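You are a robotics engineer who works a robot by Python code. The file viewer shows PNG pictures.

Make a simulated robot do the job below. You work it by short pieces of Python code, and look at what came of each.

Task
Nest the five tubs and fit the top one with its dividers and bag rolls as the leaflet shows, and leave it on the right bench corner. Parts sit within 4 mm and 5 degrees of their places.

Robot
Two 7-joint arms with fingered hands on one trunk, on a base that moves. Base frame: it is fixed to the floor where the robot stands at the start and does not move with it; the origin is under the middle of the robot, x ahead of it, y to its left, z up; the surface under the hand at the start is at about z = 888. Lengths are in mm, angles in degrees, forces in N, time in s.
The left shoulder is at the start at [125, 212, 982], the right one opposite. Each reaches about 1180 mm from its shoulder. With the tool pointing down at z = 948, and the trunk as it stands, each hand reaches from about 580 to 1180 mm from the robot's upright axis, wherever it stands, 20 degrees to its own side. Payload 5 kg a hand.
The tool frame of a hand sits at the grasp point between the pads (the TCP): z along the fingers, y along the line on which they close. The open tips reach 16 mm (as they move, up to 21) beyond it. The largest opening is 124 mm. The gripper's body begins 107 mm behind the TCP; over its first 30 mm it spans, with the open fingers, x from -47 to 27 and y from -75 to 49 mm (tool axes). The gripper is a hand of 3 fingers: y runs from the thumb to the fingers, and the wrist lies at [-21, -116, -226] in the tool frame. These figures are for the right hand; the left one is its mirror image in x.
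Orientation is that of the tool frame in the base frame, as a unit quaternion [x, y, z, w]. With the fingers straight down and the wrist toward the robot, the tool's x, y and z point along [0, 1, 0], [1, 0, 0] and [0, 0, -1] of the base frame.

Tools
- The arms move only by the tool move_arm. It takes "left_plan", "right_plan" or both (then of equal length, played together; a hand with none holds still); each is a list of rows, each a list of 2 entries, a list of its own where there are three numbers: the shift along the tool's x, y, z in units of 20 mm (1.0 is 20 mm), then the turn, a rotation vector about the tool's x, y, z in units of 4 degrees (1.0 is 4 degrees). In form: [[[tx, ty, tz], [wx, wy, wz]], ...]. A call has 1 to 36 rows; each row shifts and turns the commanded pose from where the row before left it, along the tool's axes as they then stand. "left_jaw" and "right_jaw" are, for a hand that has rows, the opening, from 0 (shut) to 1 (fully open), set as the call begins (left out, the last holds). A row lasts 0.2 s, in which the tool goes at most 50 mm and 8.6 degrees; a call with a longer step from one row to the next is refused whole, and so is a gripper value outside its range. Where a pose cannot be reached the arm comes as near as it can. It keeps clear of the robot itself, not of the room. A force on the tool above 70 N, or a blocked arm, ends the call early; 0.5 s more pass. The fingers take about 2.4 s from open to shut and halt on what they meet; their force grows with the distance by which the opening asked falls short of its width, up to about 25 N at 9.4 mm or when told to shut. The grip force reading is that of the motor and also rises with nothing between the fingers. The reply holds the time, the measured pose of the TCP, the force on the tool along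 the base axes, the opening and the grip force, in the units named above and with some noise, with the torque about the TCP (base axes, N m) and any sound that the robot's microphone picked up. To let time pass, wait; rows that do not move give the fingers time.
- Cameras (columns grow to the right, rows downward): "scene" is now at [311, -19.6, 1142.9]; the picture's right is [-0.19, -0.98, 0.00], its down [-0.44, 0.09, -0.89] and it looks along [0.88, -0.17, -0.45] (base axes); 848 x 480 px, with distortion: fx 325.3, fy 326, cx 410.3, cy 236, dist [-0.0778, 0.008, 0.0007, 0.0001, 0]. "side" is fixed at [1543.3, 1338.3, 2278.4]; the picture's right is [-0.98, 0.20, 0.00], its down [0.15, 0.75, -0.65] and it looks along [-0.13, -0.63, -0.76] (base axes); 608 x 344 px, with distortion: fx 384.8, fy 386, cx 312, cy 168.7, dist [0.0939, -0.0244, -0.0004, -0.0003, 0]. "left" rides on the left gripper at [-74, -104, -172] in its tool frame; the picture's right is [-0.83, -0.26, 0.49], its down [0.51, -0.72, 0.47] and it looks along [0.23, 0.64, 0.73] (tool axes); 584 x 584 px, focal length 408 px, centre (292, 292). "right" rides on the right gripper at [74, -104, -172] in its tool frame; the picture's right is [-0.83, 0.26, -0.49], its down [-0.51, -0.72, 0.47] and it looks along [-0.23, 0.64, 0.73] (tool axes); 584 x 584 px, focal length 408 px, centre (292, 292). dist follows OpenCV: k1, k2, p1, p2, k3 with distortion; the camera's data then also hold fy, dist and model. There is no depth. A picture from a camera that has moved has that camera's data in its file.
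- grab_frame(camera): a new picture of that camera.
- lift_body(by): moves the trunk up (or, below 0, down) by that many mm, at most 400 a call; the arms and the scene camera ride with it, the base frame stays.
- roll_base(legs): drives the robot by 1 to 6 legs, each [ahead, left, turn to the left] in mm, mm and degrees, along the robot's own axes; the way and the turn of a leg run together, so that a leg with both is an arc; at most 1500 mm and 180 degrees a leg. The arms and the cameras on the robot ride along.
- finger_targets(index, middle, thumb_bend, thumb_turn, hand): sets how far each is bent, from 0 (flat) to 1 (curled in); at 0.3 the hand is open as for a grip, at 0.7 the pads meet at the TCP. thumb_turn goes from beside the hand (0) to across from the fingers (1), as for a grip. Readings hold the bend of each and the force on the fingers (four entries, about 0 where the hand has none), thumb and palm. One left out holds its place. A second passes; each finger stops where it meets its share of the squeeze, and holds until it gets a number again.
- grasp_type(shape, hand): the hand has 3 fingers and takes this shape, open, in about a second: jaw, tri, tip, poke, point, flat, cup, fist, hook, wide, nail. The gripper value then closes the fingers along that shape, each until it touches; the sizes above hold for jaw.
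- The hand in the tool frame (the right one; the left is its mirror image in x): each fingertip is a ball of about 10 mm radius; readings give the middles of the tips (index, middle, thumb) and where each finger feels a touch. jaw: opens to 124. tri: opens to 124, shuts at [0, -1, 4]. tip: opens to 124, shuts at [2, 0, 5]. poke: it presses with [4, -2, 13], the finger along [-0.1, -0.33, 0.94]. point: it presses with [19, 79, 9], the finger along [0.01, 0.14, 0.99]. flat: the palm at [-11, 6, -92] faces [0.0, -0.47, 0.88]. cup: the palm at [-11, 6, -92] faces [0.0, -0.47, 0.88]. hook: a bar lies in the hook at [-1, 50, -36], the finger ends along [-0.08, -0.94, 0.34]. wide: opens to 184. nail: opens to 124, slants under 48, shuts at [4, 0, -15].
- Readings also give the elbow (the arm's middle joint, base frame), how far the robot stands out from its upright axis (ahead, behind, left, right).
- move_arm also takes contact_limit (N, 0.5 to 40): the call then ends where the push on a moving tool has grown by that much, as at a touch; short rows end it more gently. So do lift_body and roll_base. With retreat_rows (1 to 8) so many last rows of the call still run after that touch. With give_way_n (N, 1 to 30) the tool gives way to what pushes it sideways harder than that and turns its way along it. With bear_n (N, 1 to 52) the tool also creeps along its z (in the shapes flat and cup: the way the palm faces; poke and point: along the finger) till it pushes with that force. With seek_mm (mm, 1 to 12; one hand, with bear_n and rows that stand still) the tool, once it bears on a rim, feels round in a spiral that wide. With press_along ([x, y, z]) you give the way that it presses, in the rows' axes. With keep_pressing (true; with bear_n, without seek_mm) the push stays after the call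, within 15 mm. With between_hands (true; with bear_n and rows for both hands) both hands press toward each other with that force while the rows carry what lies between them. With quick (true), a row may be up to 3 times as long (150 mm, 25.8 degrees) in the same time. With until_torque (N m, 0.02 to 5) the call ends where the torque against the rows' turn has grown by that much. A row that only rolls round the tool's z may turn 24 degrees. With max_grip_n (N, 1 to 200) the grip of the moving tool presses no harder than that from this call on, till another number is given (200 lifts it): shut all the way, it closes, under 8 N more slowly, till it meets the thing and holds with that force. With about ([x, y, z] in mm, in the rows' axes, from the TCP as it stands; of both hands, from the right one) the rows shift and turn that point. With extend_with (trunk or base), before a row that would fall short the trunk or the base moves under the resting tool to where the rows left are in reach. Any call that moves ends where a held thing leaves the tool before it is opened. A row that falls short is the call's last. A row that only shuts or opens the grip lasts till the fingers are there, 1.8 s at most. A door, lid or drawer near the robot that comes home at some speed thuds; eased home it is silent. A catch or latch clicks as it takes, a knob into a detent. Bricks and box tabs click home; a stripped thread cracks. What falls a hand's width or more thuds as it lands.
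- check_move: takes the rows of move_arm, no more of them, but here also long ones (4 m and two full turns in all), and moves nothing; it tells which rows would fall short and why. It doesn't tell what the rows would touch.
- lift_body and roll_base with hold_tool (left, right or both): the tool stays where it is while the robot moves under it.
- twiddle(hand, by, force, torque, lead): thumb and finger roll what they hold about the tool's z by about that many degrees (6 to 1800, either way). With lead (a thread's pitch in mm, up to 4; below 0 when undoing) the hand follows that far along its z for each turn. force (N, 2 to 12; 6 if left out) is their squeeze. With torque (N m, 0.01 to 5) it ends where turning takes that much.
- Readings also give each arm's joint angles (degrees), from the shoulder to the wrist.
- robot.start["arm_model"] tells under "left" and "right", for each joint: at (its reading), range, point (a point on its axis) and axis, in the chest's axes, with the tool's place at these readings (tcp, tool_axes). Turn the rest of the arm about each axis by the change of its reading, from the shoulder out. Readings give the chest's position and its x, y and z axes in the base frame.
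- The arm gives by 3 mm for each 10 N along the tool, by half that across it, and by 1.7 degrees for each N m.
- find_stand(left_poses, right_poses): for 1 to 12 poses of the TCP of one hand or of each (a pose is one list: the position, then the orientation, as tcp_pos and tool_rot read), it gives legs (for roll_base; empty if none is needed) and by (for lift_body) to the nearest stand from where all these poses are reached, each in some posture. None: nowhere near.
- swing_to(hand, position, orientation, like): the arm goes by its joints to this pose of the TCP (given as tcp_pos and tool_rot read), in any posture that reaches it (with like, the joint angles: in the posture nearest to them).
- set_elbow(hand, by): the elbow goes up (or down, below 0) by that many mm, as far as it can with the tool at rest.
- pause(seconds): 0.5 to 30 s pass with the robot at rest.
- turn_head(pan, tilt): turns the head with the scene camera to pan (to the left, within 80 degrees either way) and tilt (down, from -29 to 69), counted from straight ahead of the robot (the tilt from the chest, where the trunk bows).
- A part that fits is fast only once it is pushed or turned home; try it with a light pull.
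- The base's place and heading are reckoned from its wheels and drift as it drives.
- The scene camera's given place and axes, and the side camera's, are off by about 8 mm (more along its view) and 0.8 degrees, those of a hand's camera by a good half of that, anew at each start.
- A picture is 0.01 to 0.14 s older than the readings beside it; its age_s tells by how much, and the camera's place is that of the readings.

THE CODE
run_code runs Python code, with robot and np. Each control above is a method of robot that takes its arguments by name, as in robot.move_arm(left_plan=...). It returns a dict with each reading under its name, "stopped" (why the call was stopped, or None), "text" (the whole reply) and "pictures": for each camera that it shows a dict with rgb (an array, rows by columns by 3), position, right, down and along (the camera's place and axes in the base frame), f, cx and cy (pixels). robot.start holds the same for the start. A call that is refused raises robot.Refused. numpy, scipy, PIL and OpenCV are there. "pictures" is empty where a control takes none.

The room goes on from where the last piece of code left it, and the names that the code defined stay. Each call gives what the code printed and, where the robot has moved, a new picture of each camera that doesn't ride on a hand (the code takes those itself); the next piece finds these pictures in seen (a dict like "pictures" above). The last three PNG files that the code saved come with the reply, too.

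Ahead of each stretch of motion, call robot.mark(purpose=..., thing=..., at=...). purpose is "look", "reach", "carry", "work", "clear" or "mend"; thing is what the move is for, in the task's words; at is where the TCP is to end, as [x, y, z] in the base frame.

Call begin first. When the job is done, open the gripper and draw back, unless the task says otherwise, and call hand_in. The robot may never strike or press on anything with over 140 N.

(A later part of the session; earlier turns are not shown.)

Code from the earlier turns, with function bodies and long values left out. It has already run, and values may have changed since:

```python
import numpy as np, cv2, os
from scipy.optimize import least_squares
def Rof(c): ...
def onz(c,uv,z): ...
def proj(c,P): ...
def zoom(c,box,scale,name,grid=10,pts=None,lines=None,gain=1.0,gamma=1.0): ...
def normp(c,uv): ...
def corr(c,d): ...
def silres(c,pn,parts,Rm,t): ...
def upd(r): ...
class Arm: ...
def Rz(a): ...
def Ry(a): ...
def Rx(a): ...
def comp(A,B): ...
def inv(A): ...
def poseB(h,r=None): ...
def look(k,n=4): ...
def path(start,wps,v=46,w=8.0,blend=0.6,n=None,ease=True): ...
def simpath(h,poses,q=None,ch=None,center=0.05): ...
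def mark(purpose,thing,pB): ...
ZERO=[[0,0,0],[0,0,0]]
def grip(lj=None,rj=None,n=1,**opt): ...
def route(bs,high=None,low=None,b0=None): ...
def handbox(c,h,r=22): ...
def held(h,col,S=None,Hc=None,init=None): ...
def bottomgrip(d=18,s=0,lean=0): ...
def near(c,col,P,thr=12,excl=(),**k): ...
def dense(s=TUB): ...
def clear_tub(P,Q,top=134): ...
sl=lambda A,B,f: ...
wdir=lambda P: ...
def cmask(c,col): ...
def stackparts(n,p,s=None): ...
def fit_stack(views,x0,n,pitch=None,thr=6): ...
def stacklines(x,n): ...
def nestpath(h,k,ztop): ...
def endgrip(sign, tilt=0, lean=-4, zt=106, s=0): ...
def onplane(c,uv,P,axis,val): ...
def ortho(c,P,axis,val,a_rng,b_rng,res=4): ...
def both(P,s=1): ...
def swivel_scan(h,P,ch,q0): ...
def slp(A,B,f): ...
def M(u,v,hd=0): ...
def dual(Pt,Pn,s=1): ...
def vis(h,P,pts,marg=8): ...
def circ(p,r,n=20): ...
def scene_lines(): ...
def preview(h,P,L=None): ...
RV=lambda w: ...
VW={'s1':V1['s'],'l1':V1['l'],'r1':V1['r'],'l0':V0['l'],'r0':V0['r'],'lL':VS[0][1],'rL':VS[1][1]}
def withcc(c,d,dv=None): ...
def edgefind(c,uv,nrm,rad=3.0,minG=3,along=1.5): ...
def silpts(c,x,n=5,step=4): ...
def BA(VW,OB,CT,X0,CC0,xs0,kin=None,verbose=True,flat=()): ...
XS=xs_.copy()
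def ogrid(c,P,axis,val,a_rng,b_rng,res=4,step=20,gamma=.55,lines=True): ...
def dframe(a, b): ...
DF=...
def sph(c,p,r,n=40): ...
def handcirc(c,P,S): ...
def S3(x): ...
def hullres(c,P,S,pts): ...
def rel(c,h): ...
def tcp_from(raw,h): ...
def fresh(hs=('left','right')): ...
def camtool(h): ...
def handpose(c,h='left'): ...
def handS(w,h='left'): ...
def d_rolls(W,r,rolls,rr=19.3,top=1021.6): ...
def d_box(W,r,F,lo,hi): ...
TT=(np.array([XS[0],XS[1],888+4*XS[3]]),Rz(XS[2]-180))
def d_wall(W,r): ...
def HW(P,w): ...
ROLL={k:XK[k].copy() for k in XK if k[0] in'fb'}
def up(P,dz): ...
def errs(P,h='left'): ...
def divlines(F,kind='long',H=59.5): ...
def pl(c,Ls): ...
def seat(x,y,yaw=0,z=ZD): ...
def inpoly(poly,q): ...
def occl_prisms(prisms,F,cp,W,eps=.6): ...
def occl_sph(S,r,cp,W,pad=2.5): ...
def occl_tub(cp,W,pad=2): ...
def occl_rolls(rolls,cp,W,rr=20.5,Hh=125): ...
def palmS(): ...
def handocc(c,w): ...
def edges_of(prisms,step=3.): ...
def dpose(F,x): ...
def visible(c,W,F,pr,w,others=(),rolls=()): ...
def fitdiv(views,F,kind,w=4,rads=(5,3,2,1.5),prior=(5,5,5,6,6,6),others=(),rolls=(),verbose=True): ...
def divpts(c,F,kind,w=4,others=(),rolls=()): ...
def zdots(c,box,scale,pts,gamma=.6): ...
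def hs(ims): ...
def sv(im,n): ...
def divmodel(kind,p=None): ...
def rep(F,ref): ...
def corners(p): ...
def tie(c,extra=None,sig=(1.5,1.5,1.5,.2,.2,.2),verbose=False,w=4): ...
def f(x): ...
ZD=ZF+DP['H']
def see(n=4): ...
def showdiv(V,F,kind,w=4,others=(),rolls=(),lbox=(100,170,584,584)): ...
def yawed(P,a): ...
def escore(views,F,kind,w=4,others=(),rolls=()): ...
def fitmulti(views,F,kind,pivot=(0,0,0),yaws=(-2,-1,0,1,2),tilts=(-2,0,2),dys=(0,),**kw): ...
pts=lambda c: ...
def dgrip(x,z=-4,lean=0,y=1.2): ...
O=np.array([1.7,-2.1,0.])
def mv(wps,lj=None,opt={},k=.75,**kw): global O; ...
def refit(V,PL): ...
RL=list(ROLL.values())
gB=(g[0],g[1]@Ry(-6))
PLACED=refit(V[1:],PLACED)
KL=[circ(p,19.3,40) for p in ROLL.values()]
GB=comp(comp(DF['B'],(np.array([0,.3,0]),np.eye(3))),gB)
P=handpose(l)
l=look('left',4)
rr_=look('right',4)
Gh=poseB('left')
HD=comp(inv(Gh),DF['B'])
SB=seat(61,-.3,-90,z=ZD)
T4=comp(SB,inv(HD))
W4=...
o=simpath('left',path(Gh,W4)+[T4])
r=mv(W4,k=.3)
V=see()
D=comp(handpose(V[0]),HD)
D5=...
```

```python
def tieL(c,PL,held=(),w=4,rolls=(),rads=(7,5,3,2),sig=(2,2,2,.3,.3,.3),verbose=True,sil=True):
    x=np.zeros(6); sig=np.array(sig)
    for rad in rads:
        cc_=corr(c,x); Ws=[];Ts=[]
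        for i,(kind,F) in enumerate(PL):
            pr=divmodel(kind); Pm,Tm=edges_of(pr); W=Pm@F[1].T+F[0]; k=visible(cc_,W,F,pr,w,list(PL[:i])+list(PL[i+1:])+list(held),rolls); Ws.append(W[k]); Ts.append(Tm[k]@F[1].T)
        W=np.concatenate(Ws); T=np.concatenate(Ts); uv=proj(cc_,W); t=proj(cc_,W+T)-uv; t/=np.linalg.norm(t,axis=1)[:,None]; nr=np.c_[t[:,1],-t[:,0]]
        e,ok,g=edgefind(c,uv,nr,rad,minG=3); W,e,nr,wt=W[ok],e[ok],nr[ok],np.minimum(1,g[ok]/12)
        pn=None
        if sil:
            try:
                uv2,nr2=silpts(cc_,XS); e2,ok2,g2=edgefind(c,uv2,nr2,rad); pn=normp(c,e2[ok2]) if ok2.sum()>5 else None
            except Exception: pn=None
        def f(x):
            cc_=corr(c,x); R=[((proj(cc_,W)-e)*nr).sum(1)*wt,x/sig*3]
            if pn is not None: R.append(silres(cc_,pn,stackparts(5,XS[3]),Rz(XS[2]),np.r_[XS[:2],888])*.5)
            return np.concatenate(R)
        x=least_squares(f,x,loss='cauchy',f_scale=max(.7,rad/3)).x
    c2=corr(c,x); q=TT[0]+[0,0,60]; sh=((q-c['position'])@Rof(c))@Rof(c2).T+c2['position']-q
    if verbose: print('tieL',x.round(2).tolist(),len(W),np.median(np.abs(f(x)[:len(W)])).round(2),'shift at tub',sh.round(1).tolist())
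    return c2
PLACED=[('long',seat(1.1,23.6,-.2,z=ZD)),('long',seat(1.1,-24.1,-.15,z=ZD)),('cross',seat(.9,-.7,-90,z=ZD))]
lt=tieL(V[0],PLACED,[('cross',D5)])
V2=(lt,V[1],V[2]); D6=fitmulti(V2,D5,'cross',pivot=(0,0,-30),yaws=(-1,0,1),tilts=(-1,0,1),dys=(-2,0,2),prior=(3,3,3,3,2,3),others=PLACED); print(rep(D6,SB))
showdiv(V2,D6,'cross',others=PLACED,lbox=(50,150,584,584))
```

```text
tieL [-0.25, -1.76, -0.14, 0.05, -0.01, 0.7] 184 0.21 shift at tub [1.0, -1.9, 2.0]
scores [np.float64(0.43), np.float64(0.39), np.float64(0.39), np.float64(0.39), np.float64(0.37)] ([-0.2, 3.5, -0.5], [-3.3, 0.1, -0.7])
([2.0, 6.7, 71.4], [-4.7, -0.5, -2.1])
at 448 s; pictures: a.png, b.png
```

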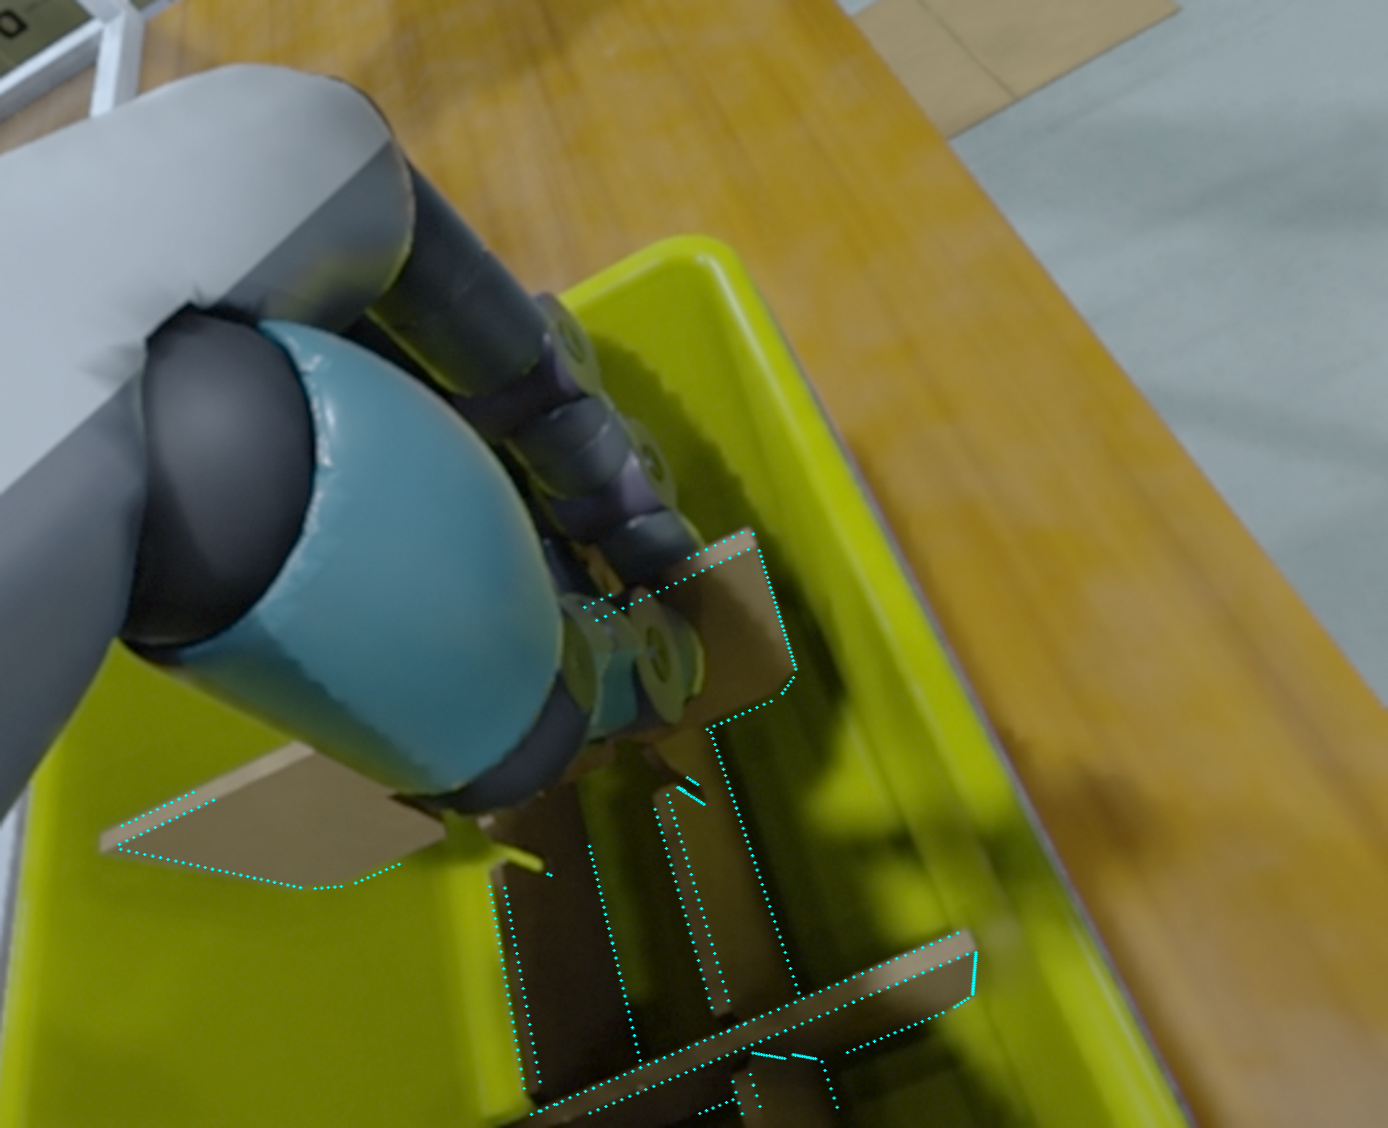

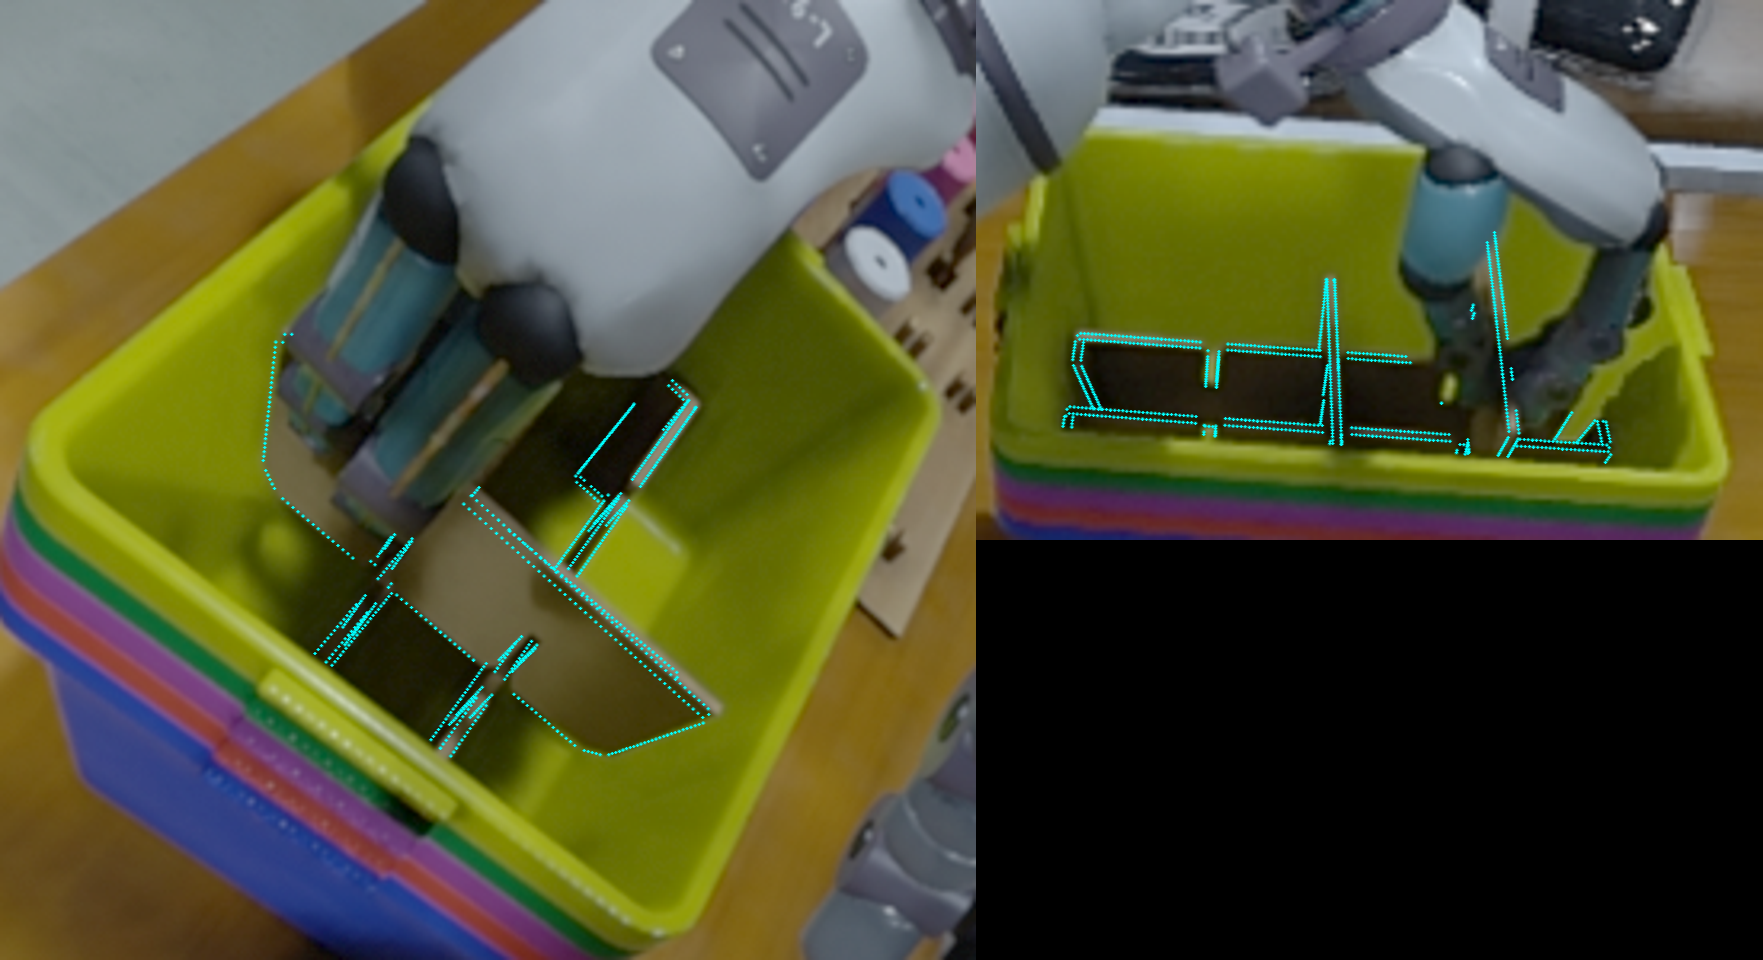

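```python
for vs in((V[1],V[2]),(lt,V[1],V[2]),V):
    Dq=fitdiv(vs,D5,'cross',rads=(2,1.5),prior=(2,2,2,2,2,2),others=PLACED); print(rep(Dq,SB),round(escore(V[1:],Dq,'cross',others=PLACED),2))
    if len(vs)==2: D6=Dq
sv(hs([zdots(V[1],(100,80,290,260),5,divpts(V[1],D6,'cross')),zdots(V[2],(470,265,530,335),12,divpts(V[2],D6,'cross'))]),'b.png')
VW['l6']=V[0]
```

```text
fit [-0.82, -0.03, -0.07, 0.04, 0.04, -0.11] [('right', 147, 0.27), ('scene', 35, 0.55)]
([1.3, 3.2, 71.9], [-1.4, -0.6, -1.4]) 0.43
fit [-0.33, -0.17, -0.1, 0.23, 0.04, -0.13] [('left', 39, 0.49), ('right', 136, 0.26), ('scene', 35, 0.54)]
([1.8, 3.0, 71.9], [-1.2, -0.6, -1.4]) 0.41
fit [-0.29, -0.0, -0.05, -0.05, 0.07, 0.01] [('left', 56, 0.23), ('right', 133, 0.27), ('scene', 30, 0.53)]
([1.8, 3.2, 71.9], [-1.4, -0.6, -1.3]) 0.4
at 448 s; pictures: b.png
```

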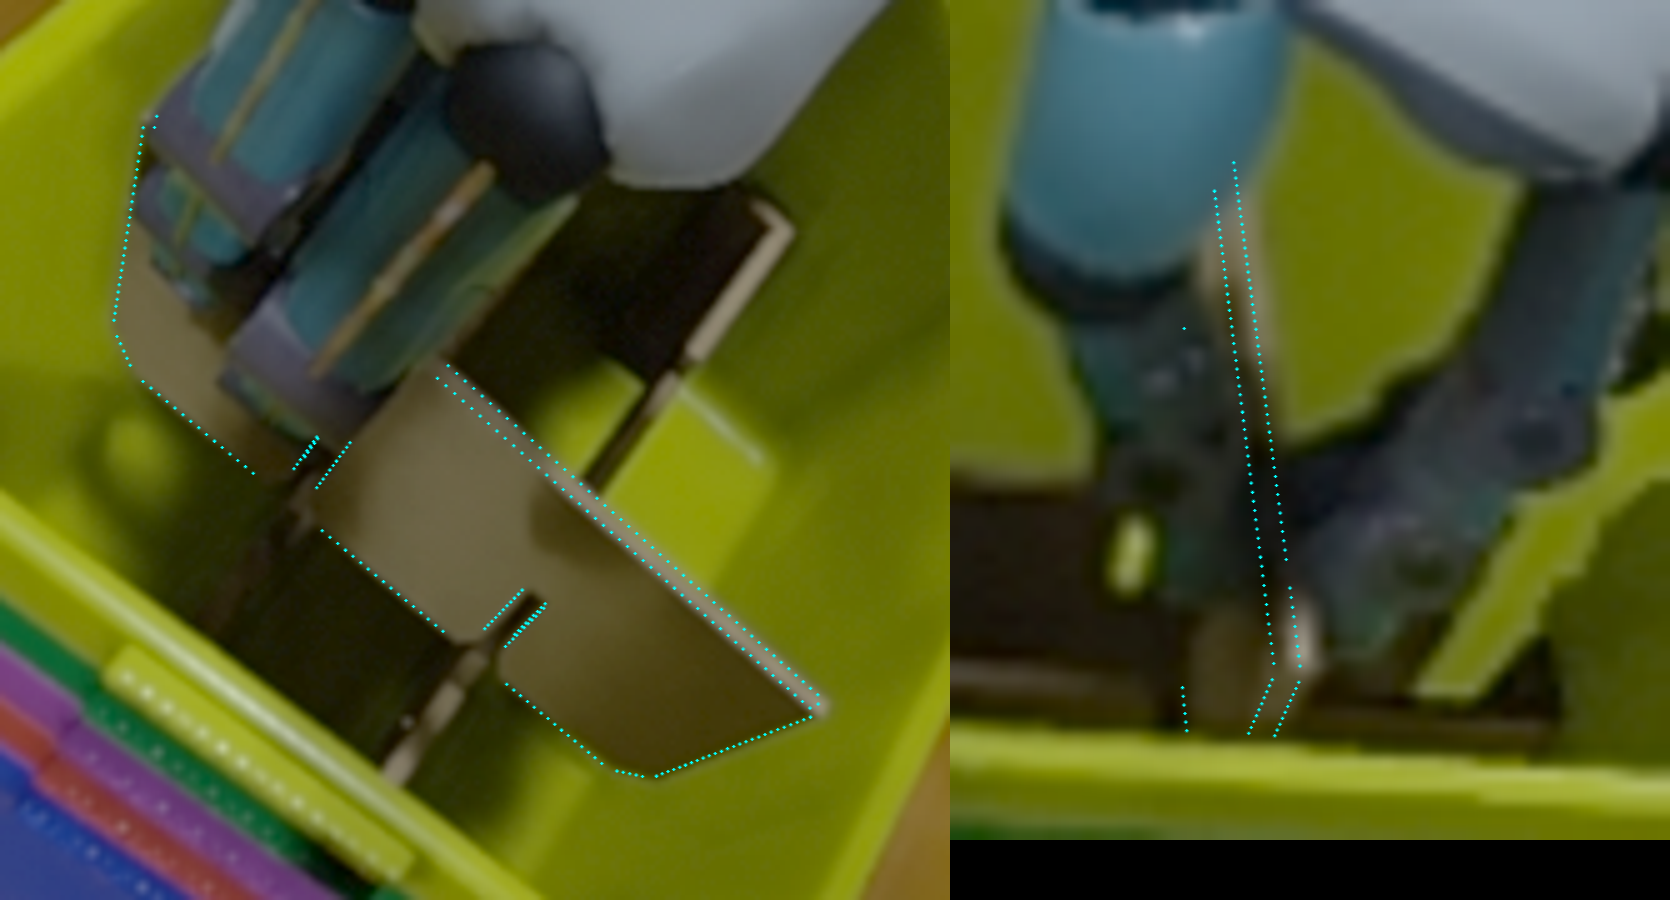

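```python
D7=comp(D5,(np.array([-.4,1.2,0]),Rx(-1.2)@Rz(-.2)))
HD=comp(inv(handpose(V[0])),D7); SB=seat(60.9,-.4,-90.15,z=ZD); T4=comp(SB,inv(HD)); print(O)
r=mv([up(T4,58),up(T4,38)],v=18,k=.6)
V=see(); D=comp(handpose(V[0]),HD); D5=fitmulti(V,D,'cross',pivot=(0,0,-30),yaws=(0,),tilts=(-1,0,1),dys=(-1,0,1),prior=(2,2,2,2,2,2),others=PLACED); print(rep(D5,SB))
showdiv(V,D5,'cross',others=PLACED,lbox=(50,150,584,584))
```

```text
[-4.  -0.3 -0.1]
stop: None | t 448.9 | err [1.2, -0.1, 1.2] [-0.09, -0.37, -0.12] | F [-0.2, 0.5, -0.8] w 1.2 ff [6.6, 3.6, 0.0, 0.1, 10.2, 0.0] {}
scores [np.float64(0.52), np.float64(0.52), np.float64(0.52), np.float64(0.52), np.float64(0.52)] ([0.5, -0.9, -0.2], [-0.3, 0.0, 0.3])
([-0.7, -0.7, 39.3], [-0.2, 0.4, 0.2])
at 449 s; pictures: scene, side, a.png, b.png
```

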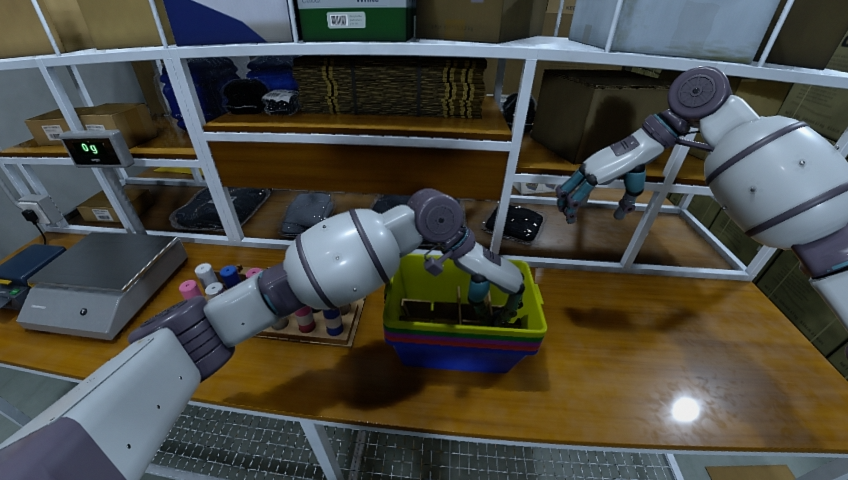

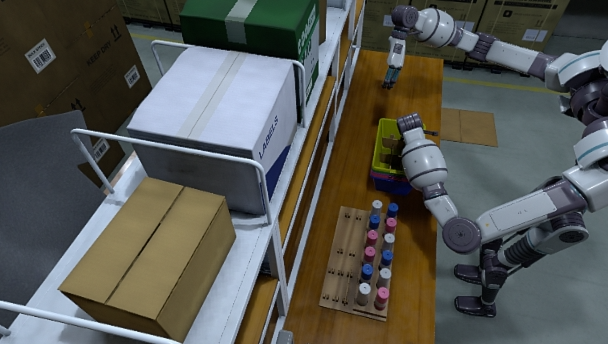

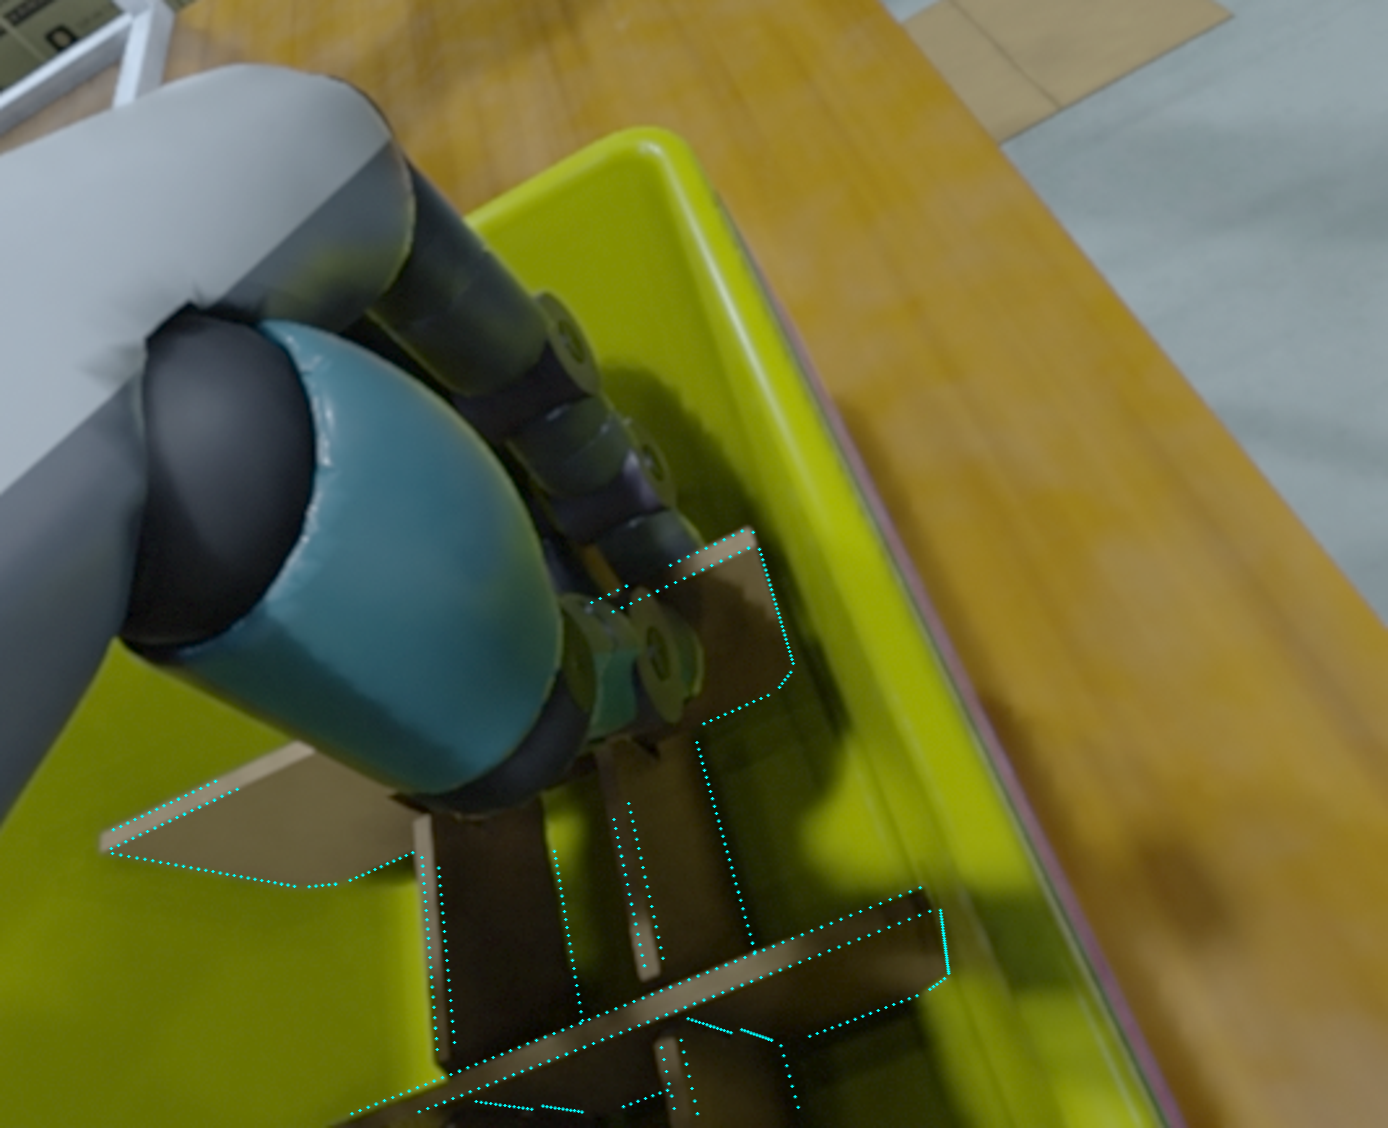

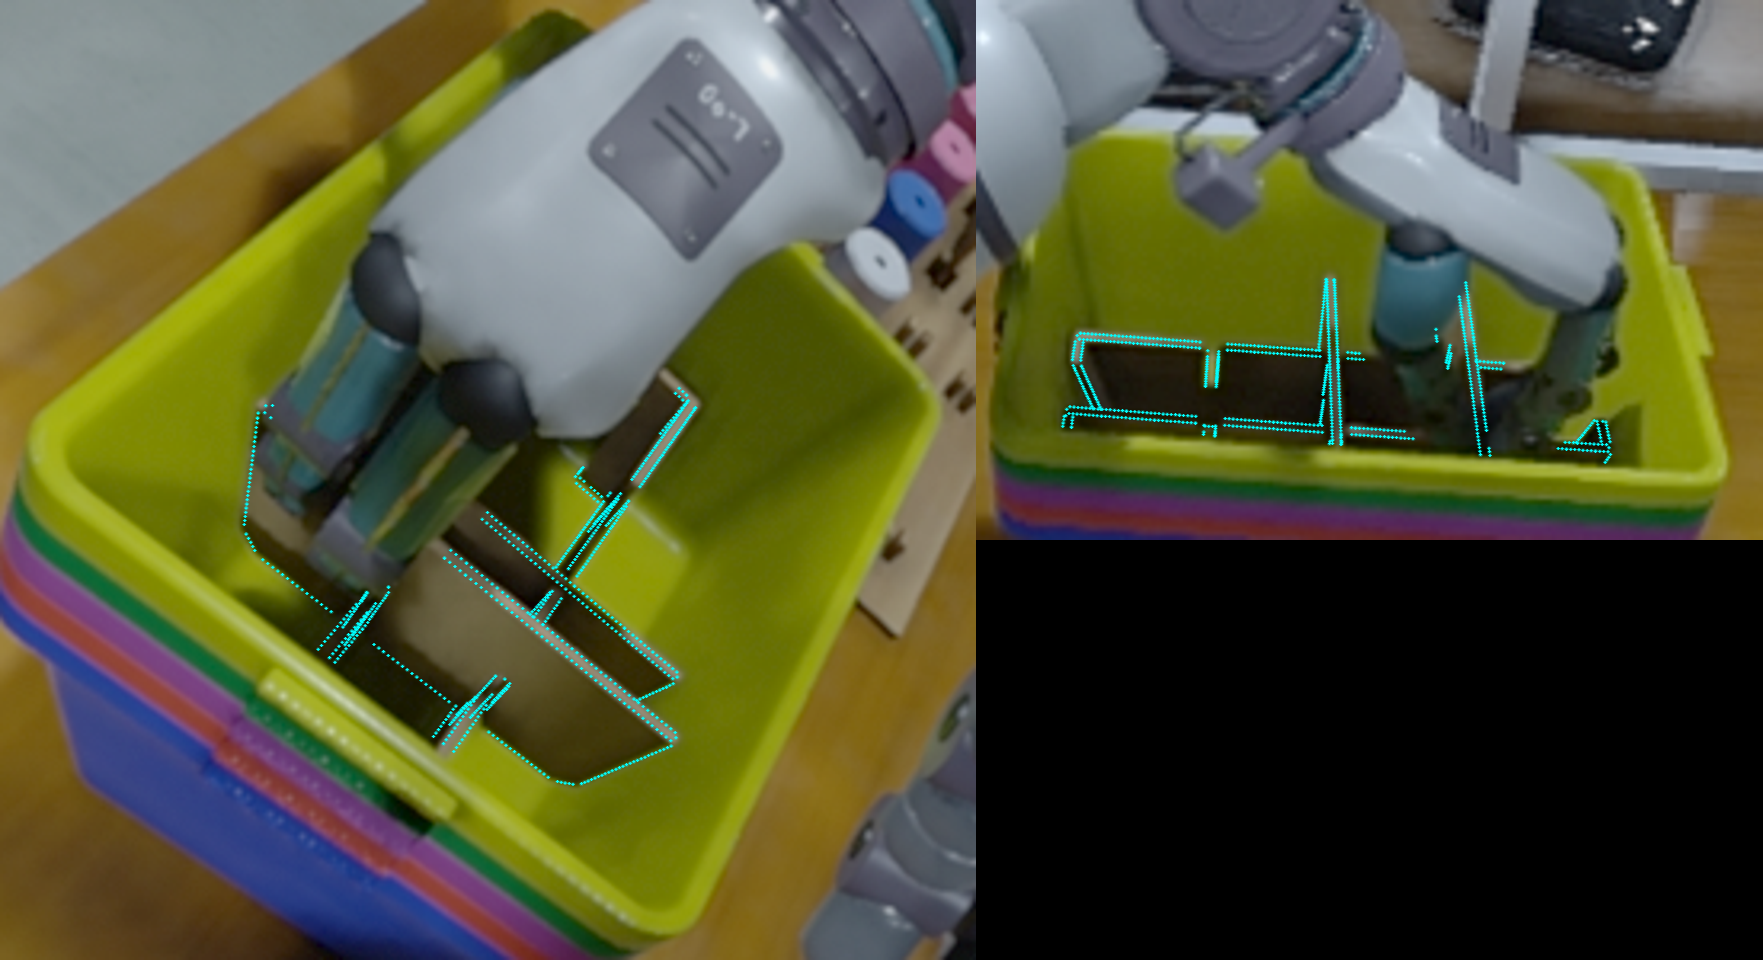

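```python
HD=comp(inv(handpose(V[0])),D5); T4=comp(SB,inv(HD))
cl_=[(dz,round(float(min(d_box(*HW(up(T4,dz),w),PLACED[1][1],(-130,-2,-60),(130,2,0)) for w in(3,14))),1)) for dz in(24,20,18,16,14,12,8,0)]; print(cl_)
dz=min(d for d,c_ in cl_ if c_>.8); print(dz)
r=mv([up(T4,32),up(T4,dz)],v=4.5,blend=0,k=.3,opt=dict(contact_limit=2.5))
V=see(); D=comp(handpose(V[0]),HD); D5=fitdiv(V,D,'cross',rads=(3,2,1.5),prior=(2,2,2,2,2,2),others=PLACED); print(rep(D5,SB))
if not r['stopped']:
    r=upd(robot.move_arm(left_plan=[ZERO],left_jaw=.105)); print(r['left_grip_width'],r['left_finger forces'],[x for x in r['text'].split('\n') if 'sound' in x or 'hear' in x])
    V=see(); best=max((escore(V,up(SB,z),'cross',w=13,others=PLACED),z) for z in range(-2,22)); print(best)
    D5=fitdiv(V,up(SB,best[1]),'cross',w=13,rads=(3,2,1.5),prior=(2,2,2,2,2,2),others=PLACED); print(rep(D5,SB))
showdiv(V,D5,'cross',w=13,others=PLACED,lbox=(50,150,584,584))
```

```text
[(24, 7.1), (20, 3.5), (18, 1.9), (16, 0.3), (14, -1.0), (12, -2.1), (8, -2.9), (0, -4.0)]
18
stop: None | t 450.3 | err [0.4, -0.1, -2.6] [-0.23, 0.21, 0.26] | F [0.1, -0.5, -1.0] w 1.2 ff [6.7, 3.6, 0.0, 0.0, 10.3, 0.0] {}
fit [-0.14, -0.87, 1.26, 0.37, 0.12, 0.01] [('left', 65, 0.17), ('right', 116, 0.25), ('scene', 49, 0.48)]
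([-0.5, -1.0, 16.4], [0.6, -0.1, 0.3])
13.1 [0.0, 0.0, 0.0, 0.0, 0.1, 0.0] []
(np.float64(0.48180367578933203), 1)
fit [-0.07, -0.79, -1.17, 0.03, -0.32, 0.1] [('left', 62, 0.15), ('right', 91, 0.31), ('scene', 44, 0.37)]
([-0.1, -0.8, -0.2], [0.0, -0.3, 0.1])
at 452 s; pictures: scene, side, a.png, b.png
```

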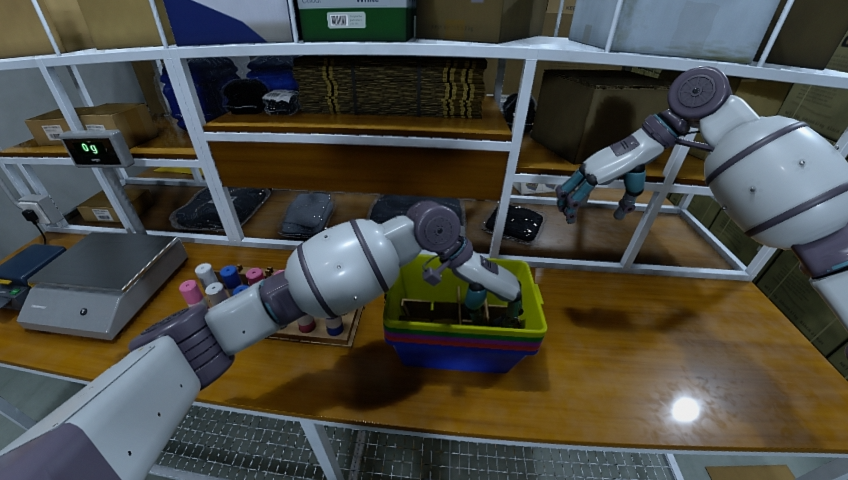

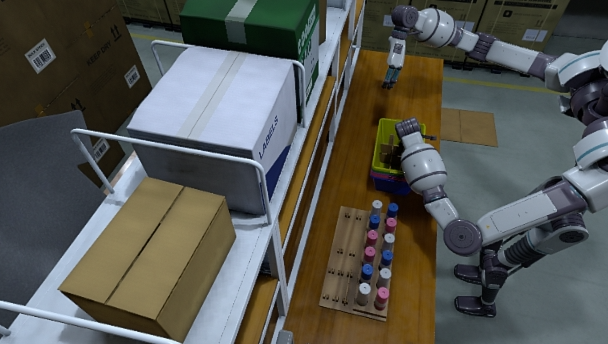

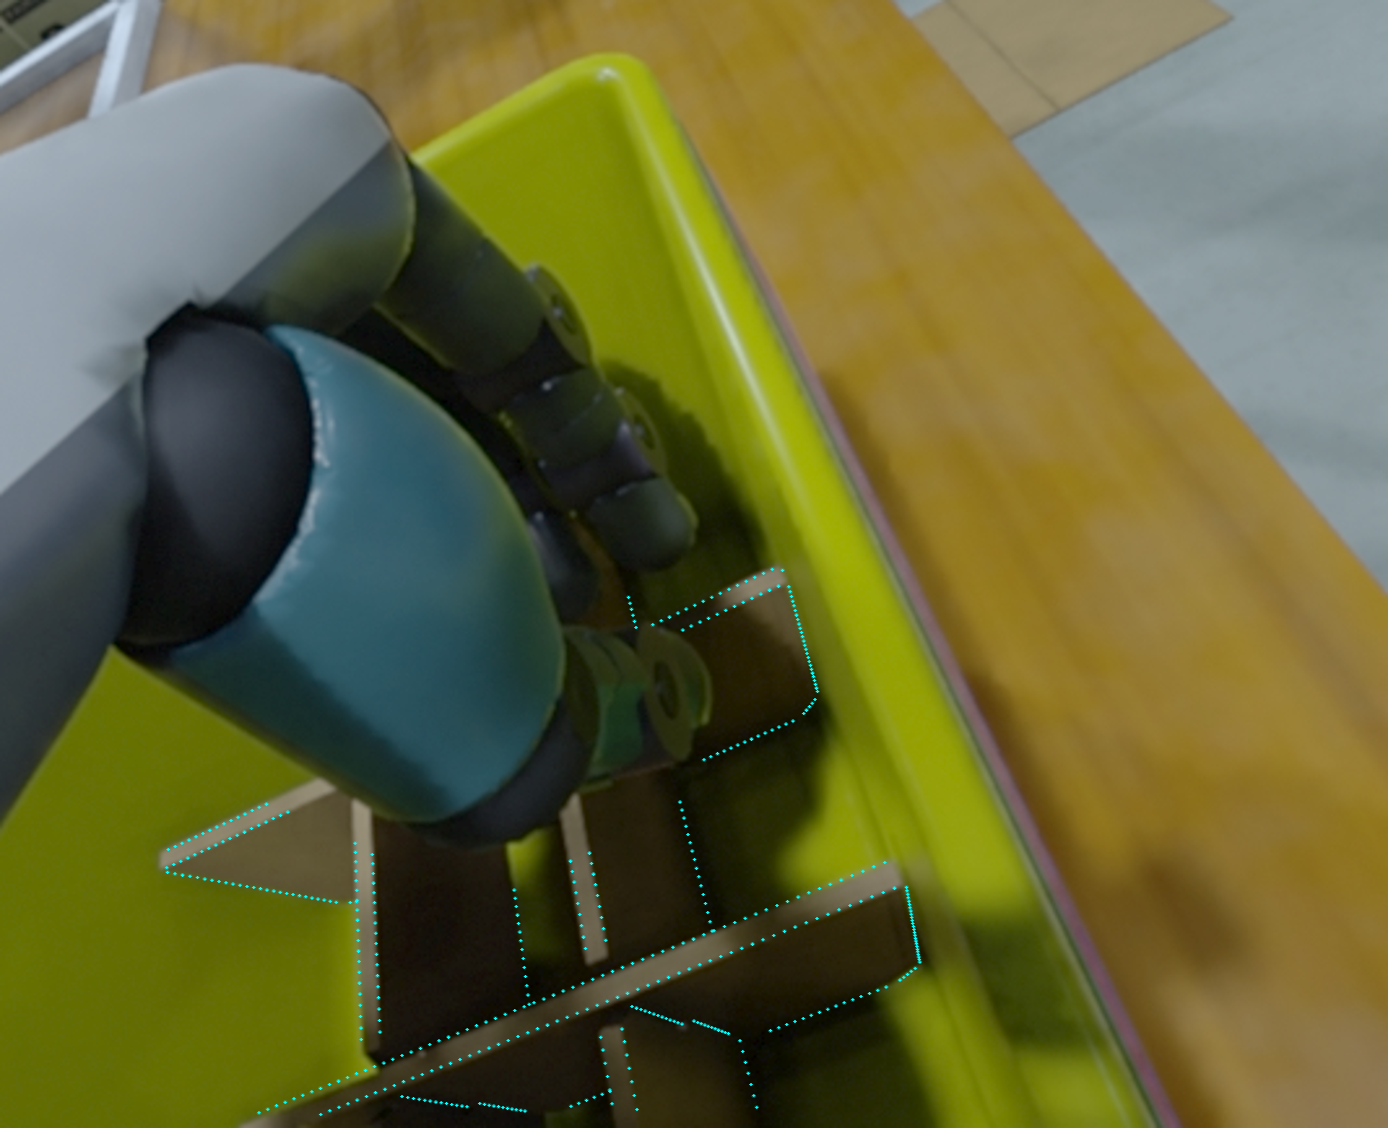

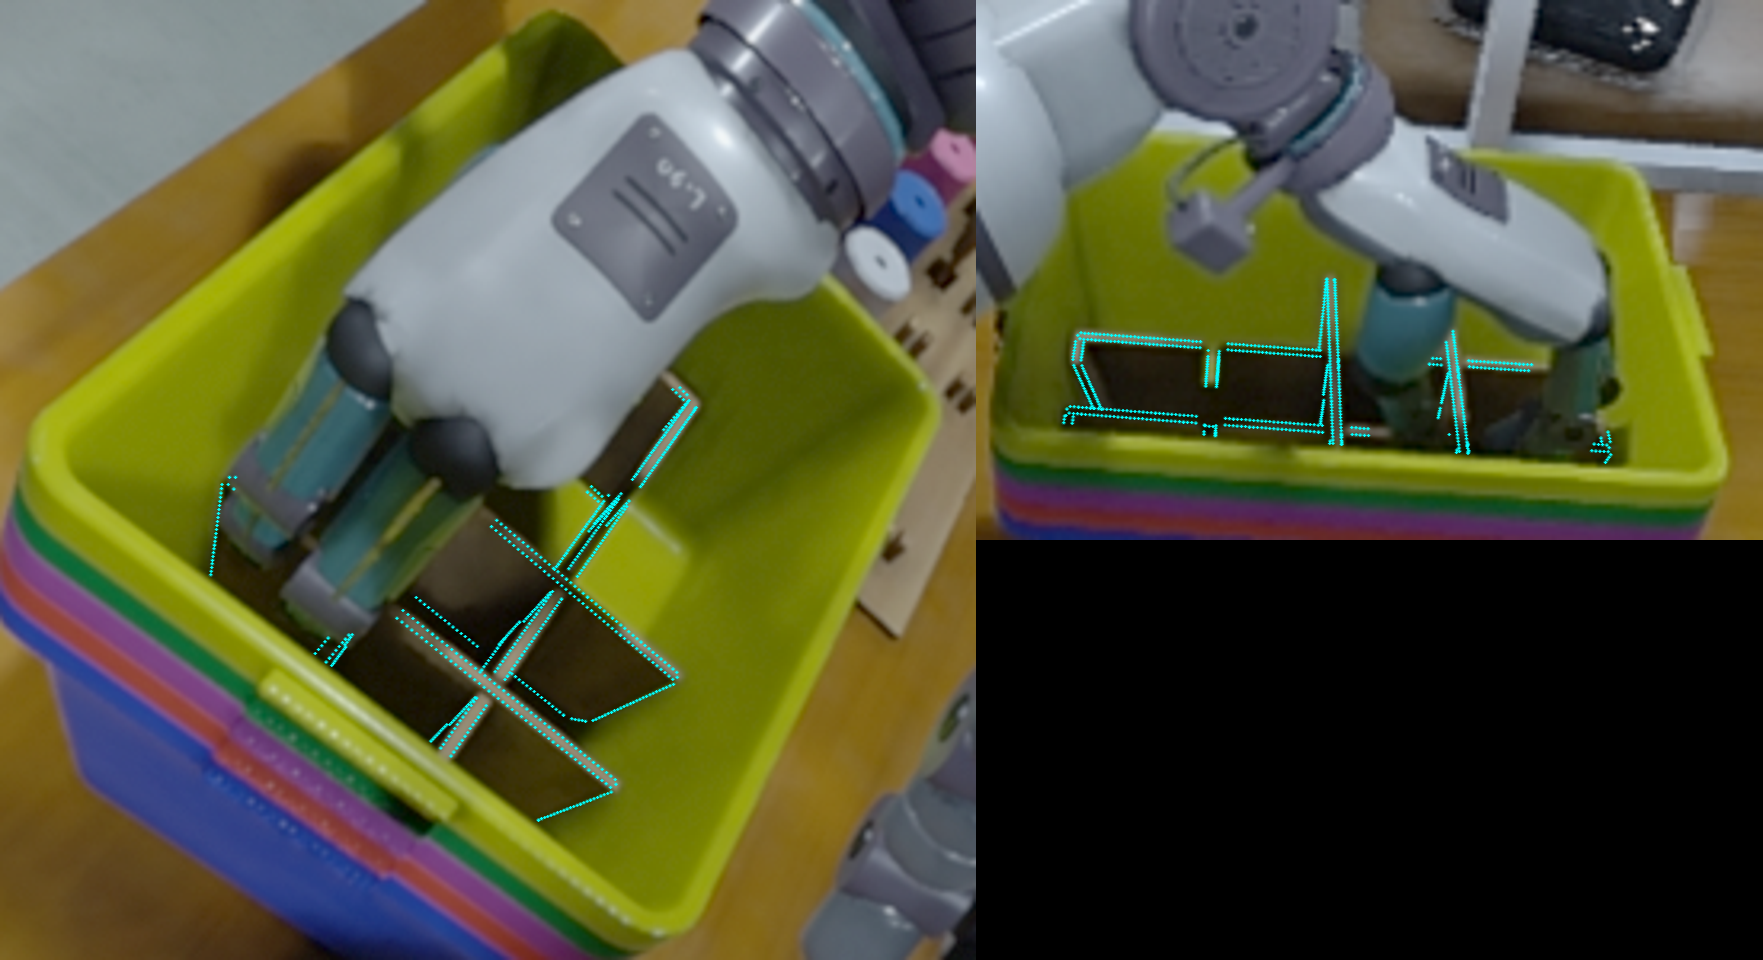

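```python
PLACED.append(('cross',D5))
l5=VW['l5']
for k,uv in dict(b4=(143.8,519.1),b2=(374.5,414.5),b1=(510.2,353),f2=(435.4,556.4)).items(): print(k,(onz(l5,uv,1021.6)-ROLL[k]).round(1))
SA=seat(-59.2,-.4,-90.15,z=ZD)
for tilt in(0,-3):
  for x in(54,56,58,60,62):
    g=dgrip(x,-4,1); g=(g[0],g[1]@Ry(tilt)); G=comp(DF['A'],g); T=comp(SA,g)
    print(tilt,x,'rolls',round(min(d_rolls(*HW(G,w),RL) for w in(2,14)),1),'wall',round(d_wall(*HW(T,14)),1),'long',round(d_box(*HW(T,14),PLACED[1][1],(-130,-2,-60),(130,2,0)),1))
```

```text
b4 [ 0.2 -2.9  0.1]
b2 [ 0.4 -0.8  0. ]
b1 [ 0.8 -0.6 -0. ]
f2 [ 1.2 -0.9  0.1]
0 54 rolls 1.0 wall 6.6 long 2.8
0 56 rolls 2.8 wall 4.7 long 4.8
0 58 rolls 4.0 wall 2.7 long 6.8
0 60 rolls 2.4 wall 0.8 long 8.8
0 62 rolls 0.7 wall -1.2 long 10.8
-3 54 rolls -1.9 wall 6.5 long 2.5
-3 56 rolls -0.1 wall 4.5 long 4.5
-3 58 rolls 1.6 wall 2.6 long 6.4
-3 60 rolls 3.4 wall 0.6 long 8.4
-3 62 rolls 4.0 wall -1.4 long 10.4
at 452 s; pictures: none, as the robot has not moved
```

```python
ROLL['b4']=ROLL['b4']+[0,-2,0]; RL=list(ROLL.values())
g=dgrip(57,-4,1); gA=(g[0],g[1]@Ry(1.5)); GA=comp(DF['A'],gA); print(d_rolls(*HW(GA,14),RL))
fresh(); Gh=poseB('left')
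mark('reach','cross divider',GA[0])
r=mv([(*up(Gh,20),.6),(Gh[0]+[8,0,105],Gh[1]),(np.array([770,1020,1135.]),sl(Gh[1],GA[1],.5)),(GA[0]+[0,-15,135],GA[1]),up(GA,85),(*up(GA,40),.5)],lj=.11)
V=see(); l=V[0]; VW['l7']=l
PLACED=refit(V[1:],PLACED)
FA=fitdiv([l],DF['A'],'cross',w=13,rads=(4,3,2,1.5),prior=(2,2,.3,.5,.2,1),rolls=RL); print(rep(FA,DF['A']))
KL=[circ(p,19.3,40) for p in ROLL.values()]
sv(zdots(l,(0,250,584,584),2.6,np.r_[divpts(l,FA,'cross',13,rolls=RL),proj(l,np.concatenate(KL))],gamma=.5),'a.png')
```

```text
3.1424075635456905
stop: None | t 456.1 | err [-1.5, 0.4, 3.0] [0.12, 0.05, -0.31] | F [0.0, -0.1, 0.7] w 11.6 ff [0.1, 0.0, 0.0, 0.0, 0.0, 0.1] {}
long ([0.8, 24.1, -0.3], [0.7, -0.0, -0.2])
long ([0.7, -24.2, 0.2], [0.1, 0.0, -0.2])
cross ([0.8, 0.8, 0.7], [0.0, -0.0, -0.0])
cross ([0.3, 61.1, 1.1], [0.0, -0.3, -0.1])
fit [-0.4, 0.11, 0.0, -0.02, 0.0, -0.16] [('left', 52, 0.14)]
([-0.4, 0.1, 0.0], [-0.0, 0.0, -0.2])
at 456 s; pictures: scene, side, a.png
```

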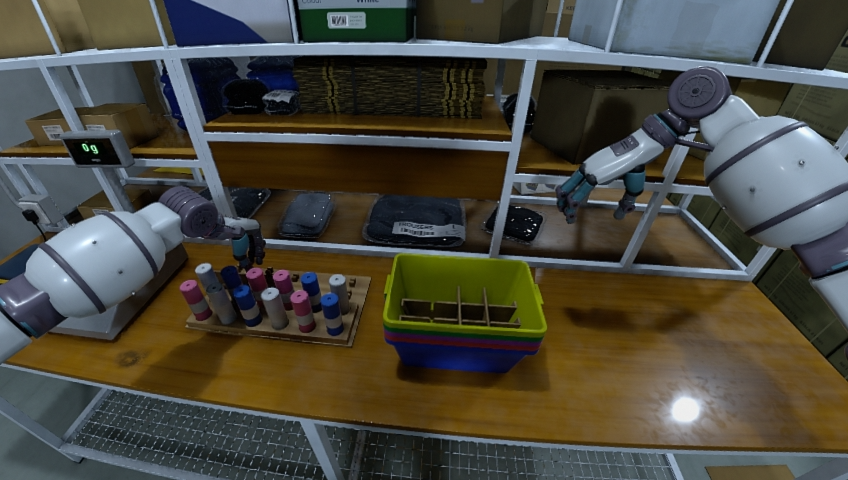

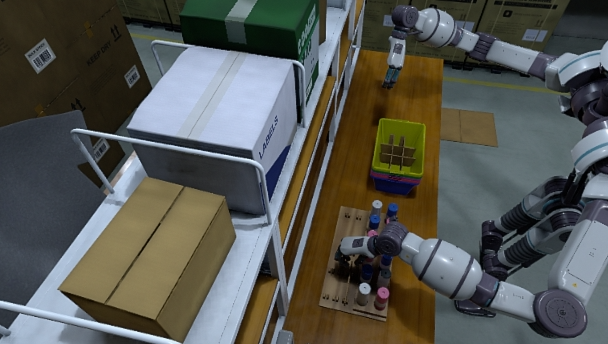

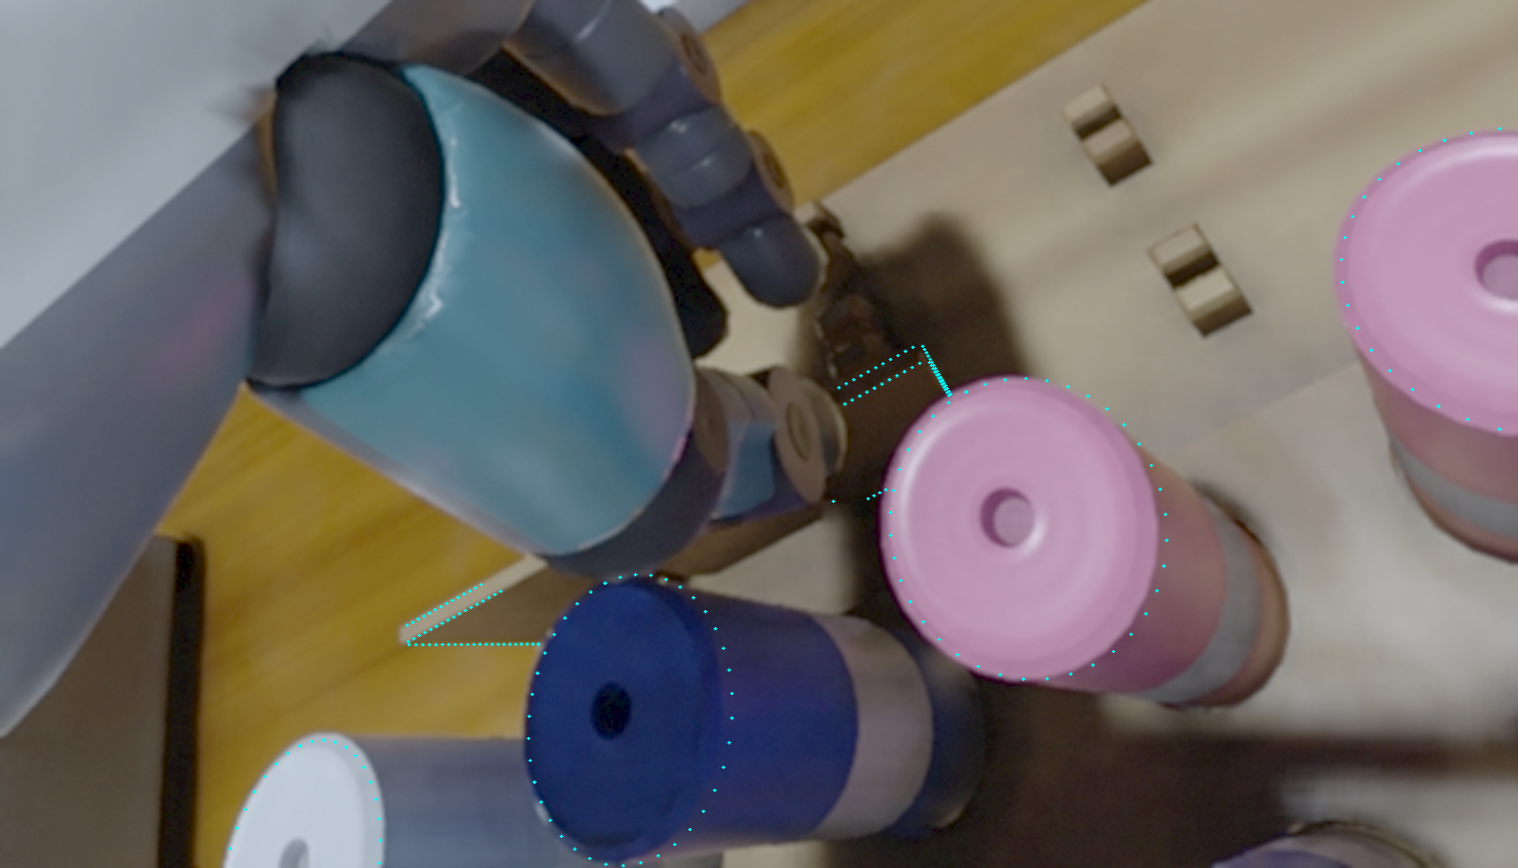

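```python
GA=comp(DF['A'],gA); GA=(GA[0]+[0,.5,0],GA[1])
r=mv([GA],v=9,blend=0,k=.5,opt=dict(contact_limit=2.5))
if not r['stopped']:
    r=grip(lj=0,n=1,max_grip_n=12); print(errs(GA))
```

```text
stop: None | t 458.2 | err [0.3, 0.8, 2.8] [0.16, 0.04, 0.23] | F [0.5, -0.9, 0.0] w 11.6 ff [0.1, 0.1, 0.1, 0.1, 0.1, 0.0] {}
stopped: None | clock 459.1 | base [470.2, 695.5, -23.8] | out [796.0, 260.0, 710.0, 650.0] | trunk [-555.0, 8.0]
left tcpB [ 851.3 1342.1  954.5] F [-0.2, -0.3, 0.6] M [-0.06, -0.01, -0.01] w 0.0 gf 11.6 ff [4.6, 1.4, 0.1, 0.0, 5.9, 0.0] q [51.2, 62.1, -47.6, 90.0, 54.1, -55.7, 24.7]
left_mean force: [0.3, 0.21, 0.33]
left_touch: [[-8.3, 1.0, 6.5], [16.0, 2.4, 5.1], [0.6, -1.9, 3.3]]
right_mean force: [0.1, -0.02, -0.38]
left joints allow a turn about the tool's z of: [170.0, -160.0]
left tips [[-9.2, 9.0, 6.4], [16.7, 9.9, 4.8], [0.0, -11.3, 4.9]] bend [0.69, 0.7, 0.7, 1.0]
([0.0, 0.8, 2.9], [0.15, 0.03, 0.26])
at 459 s; pictures: scene, side
```

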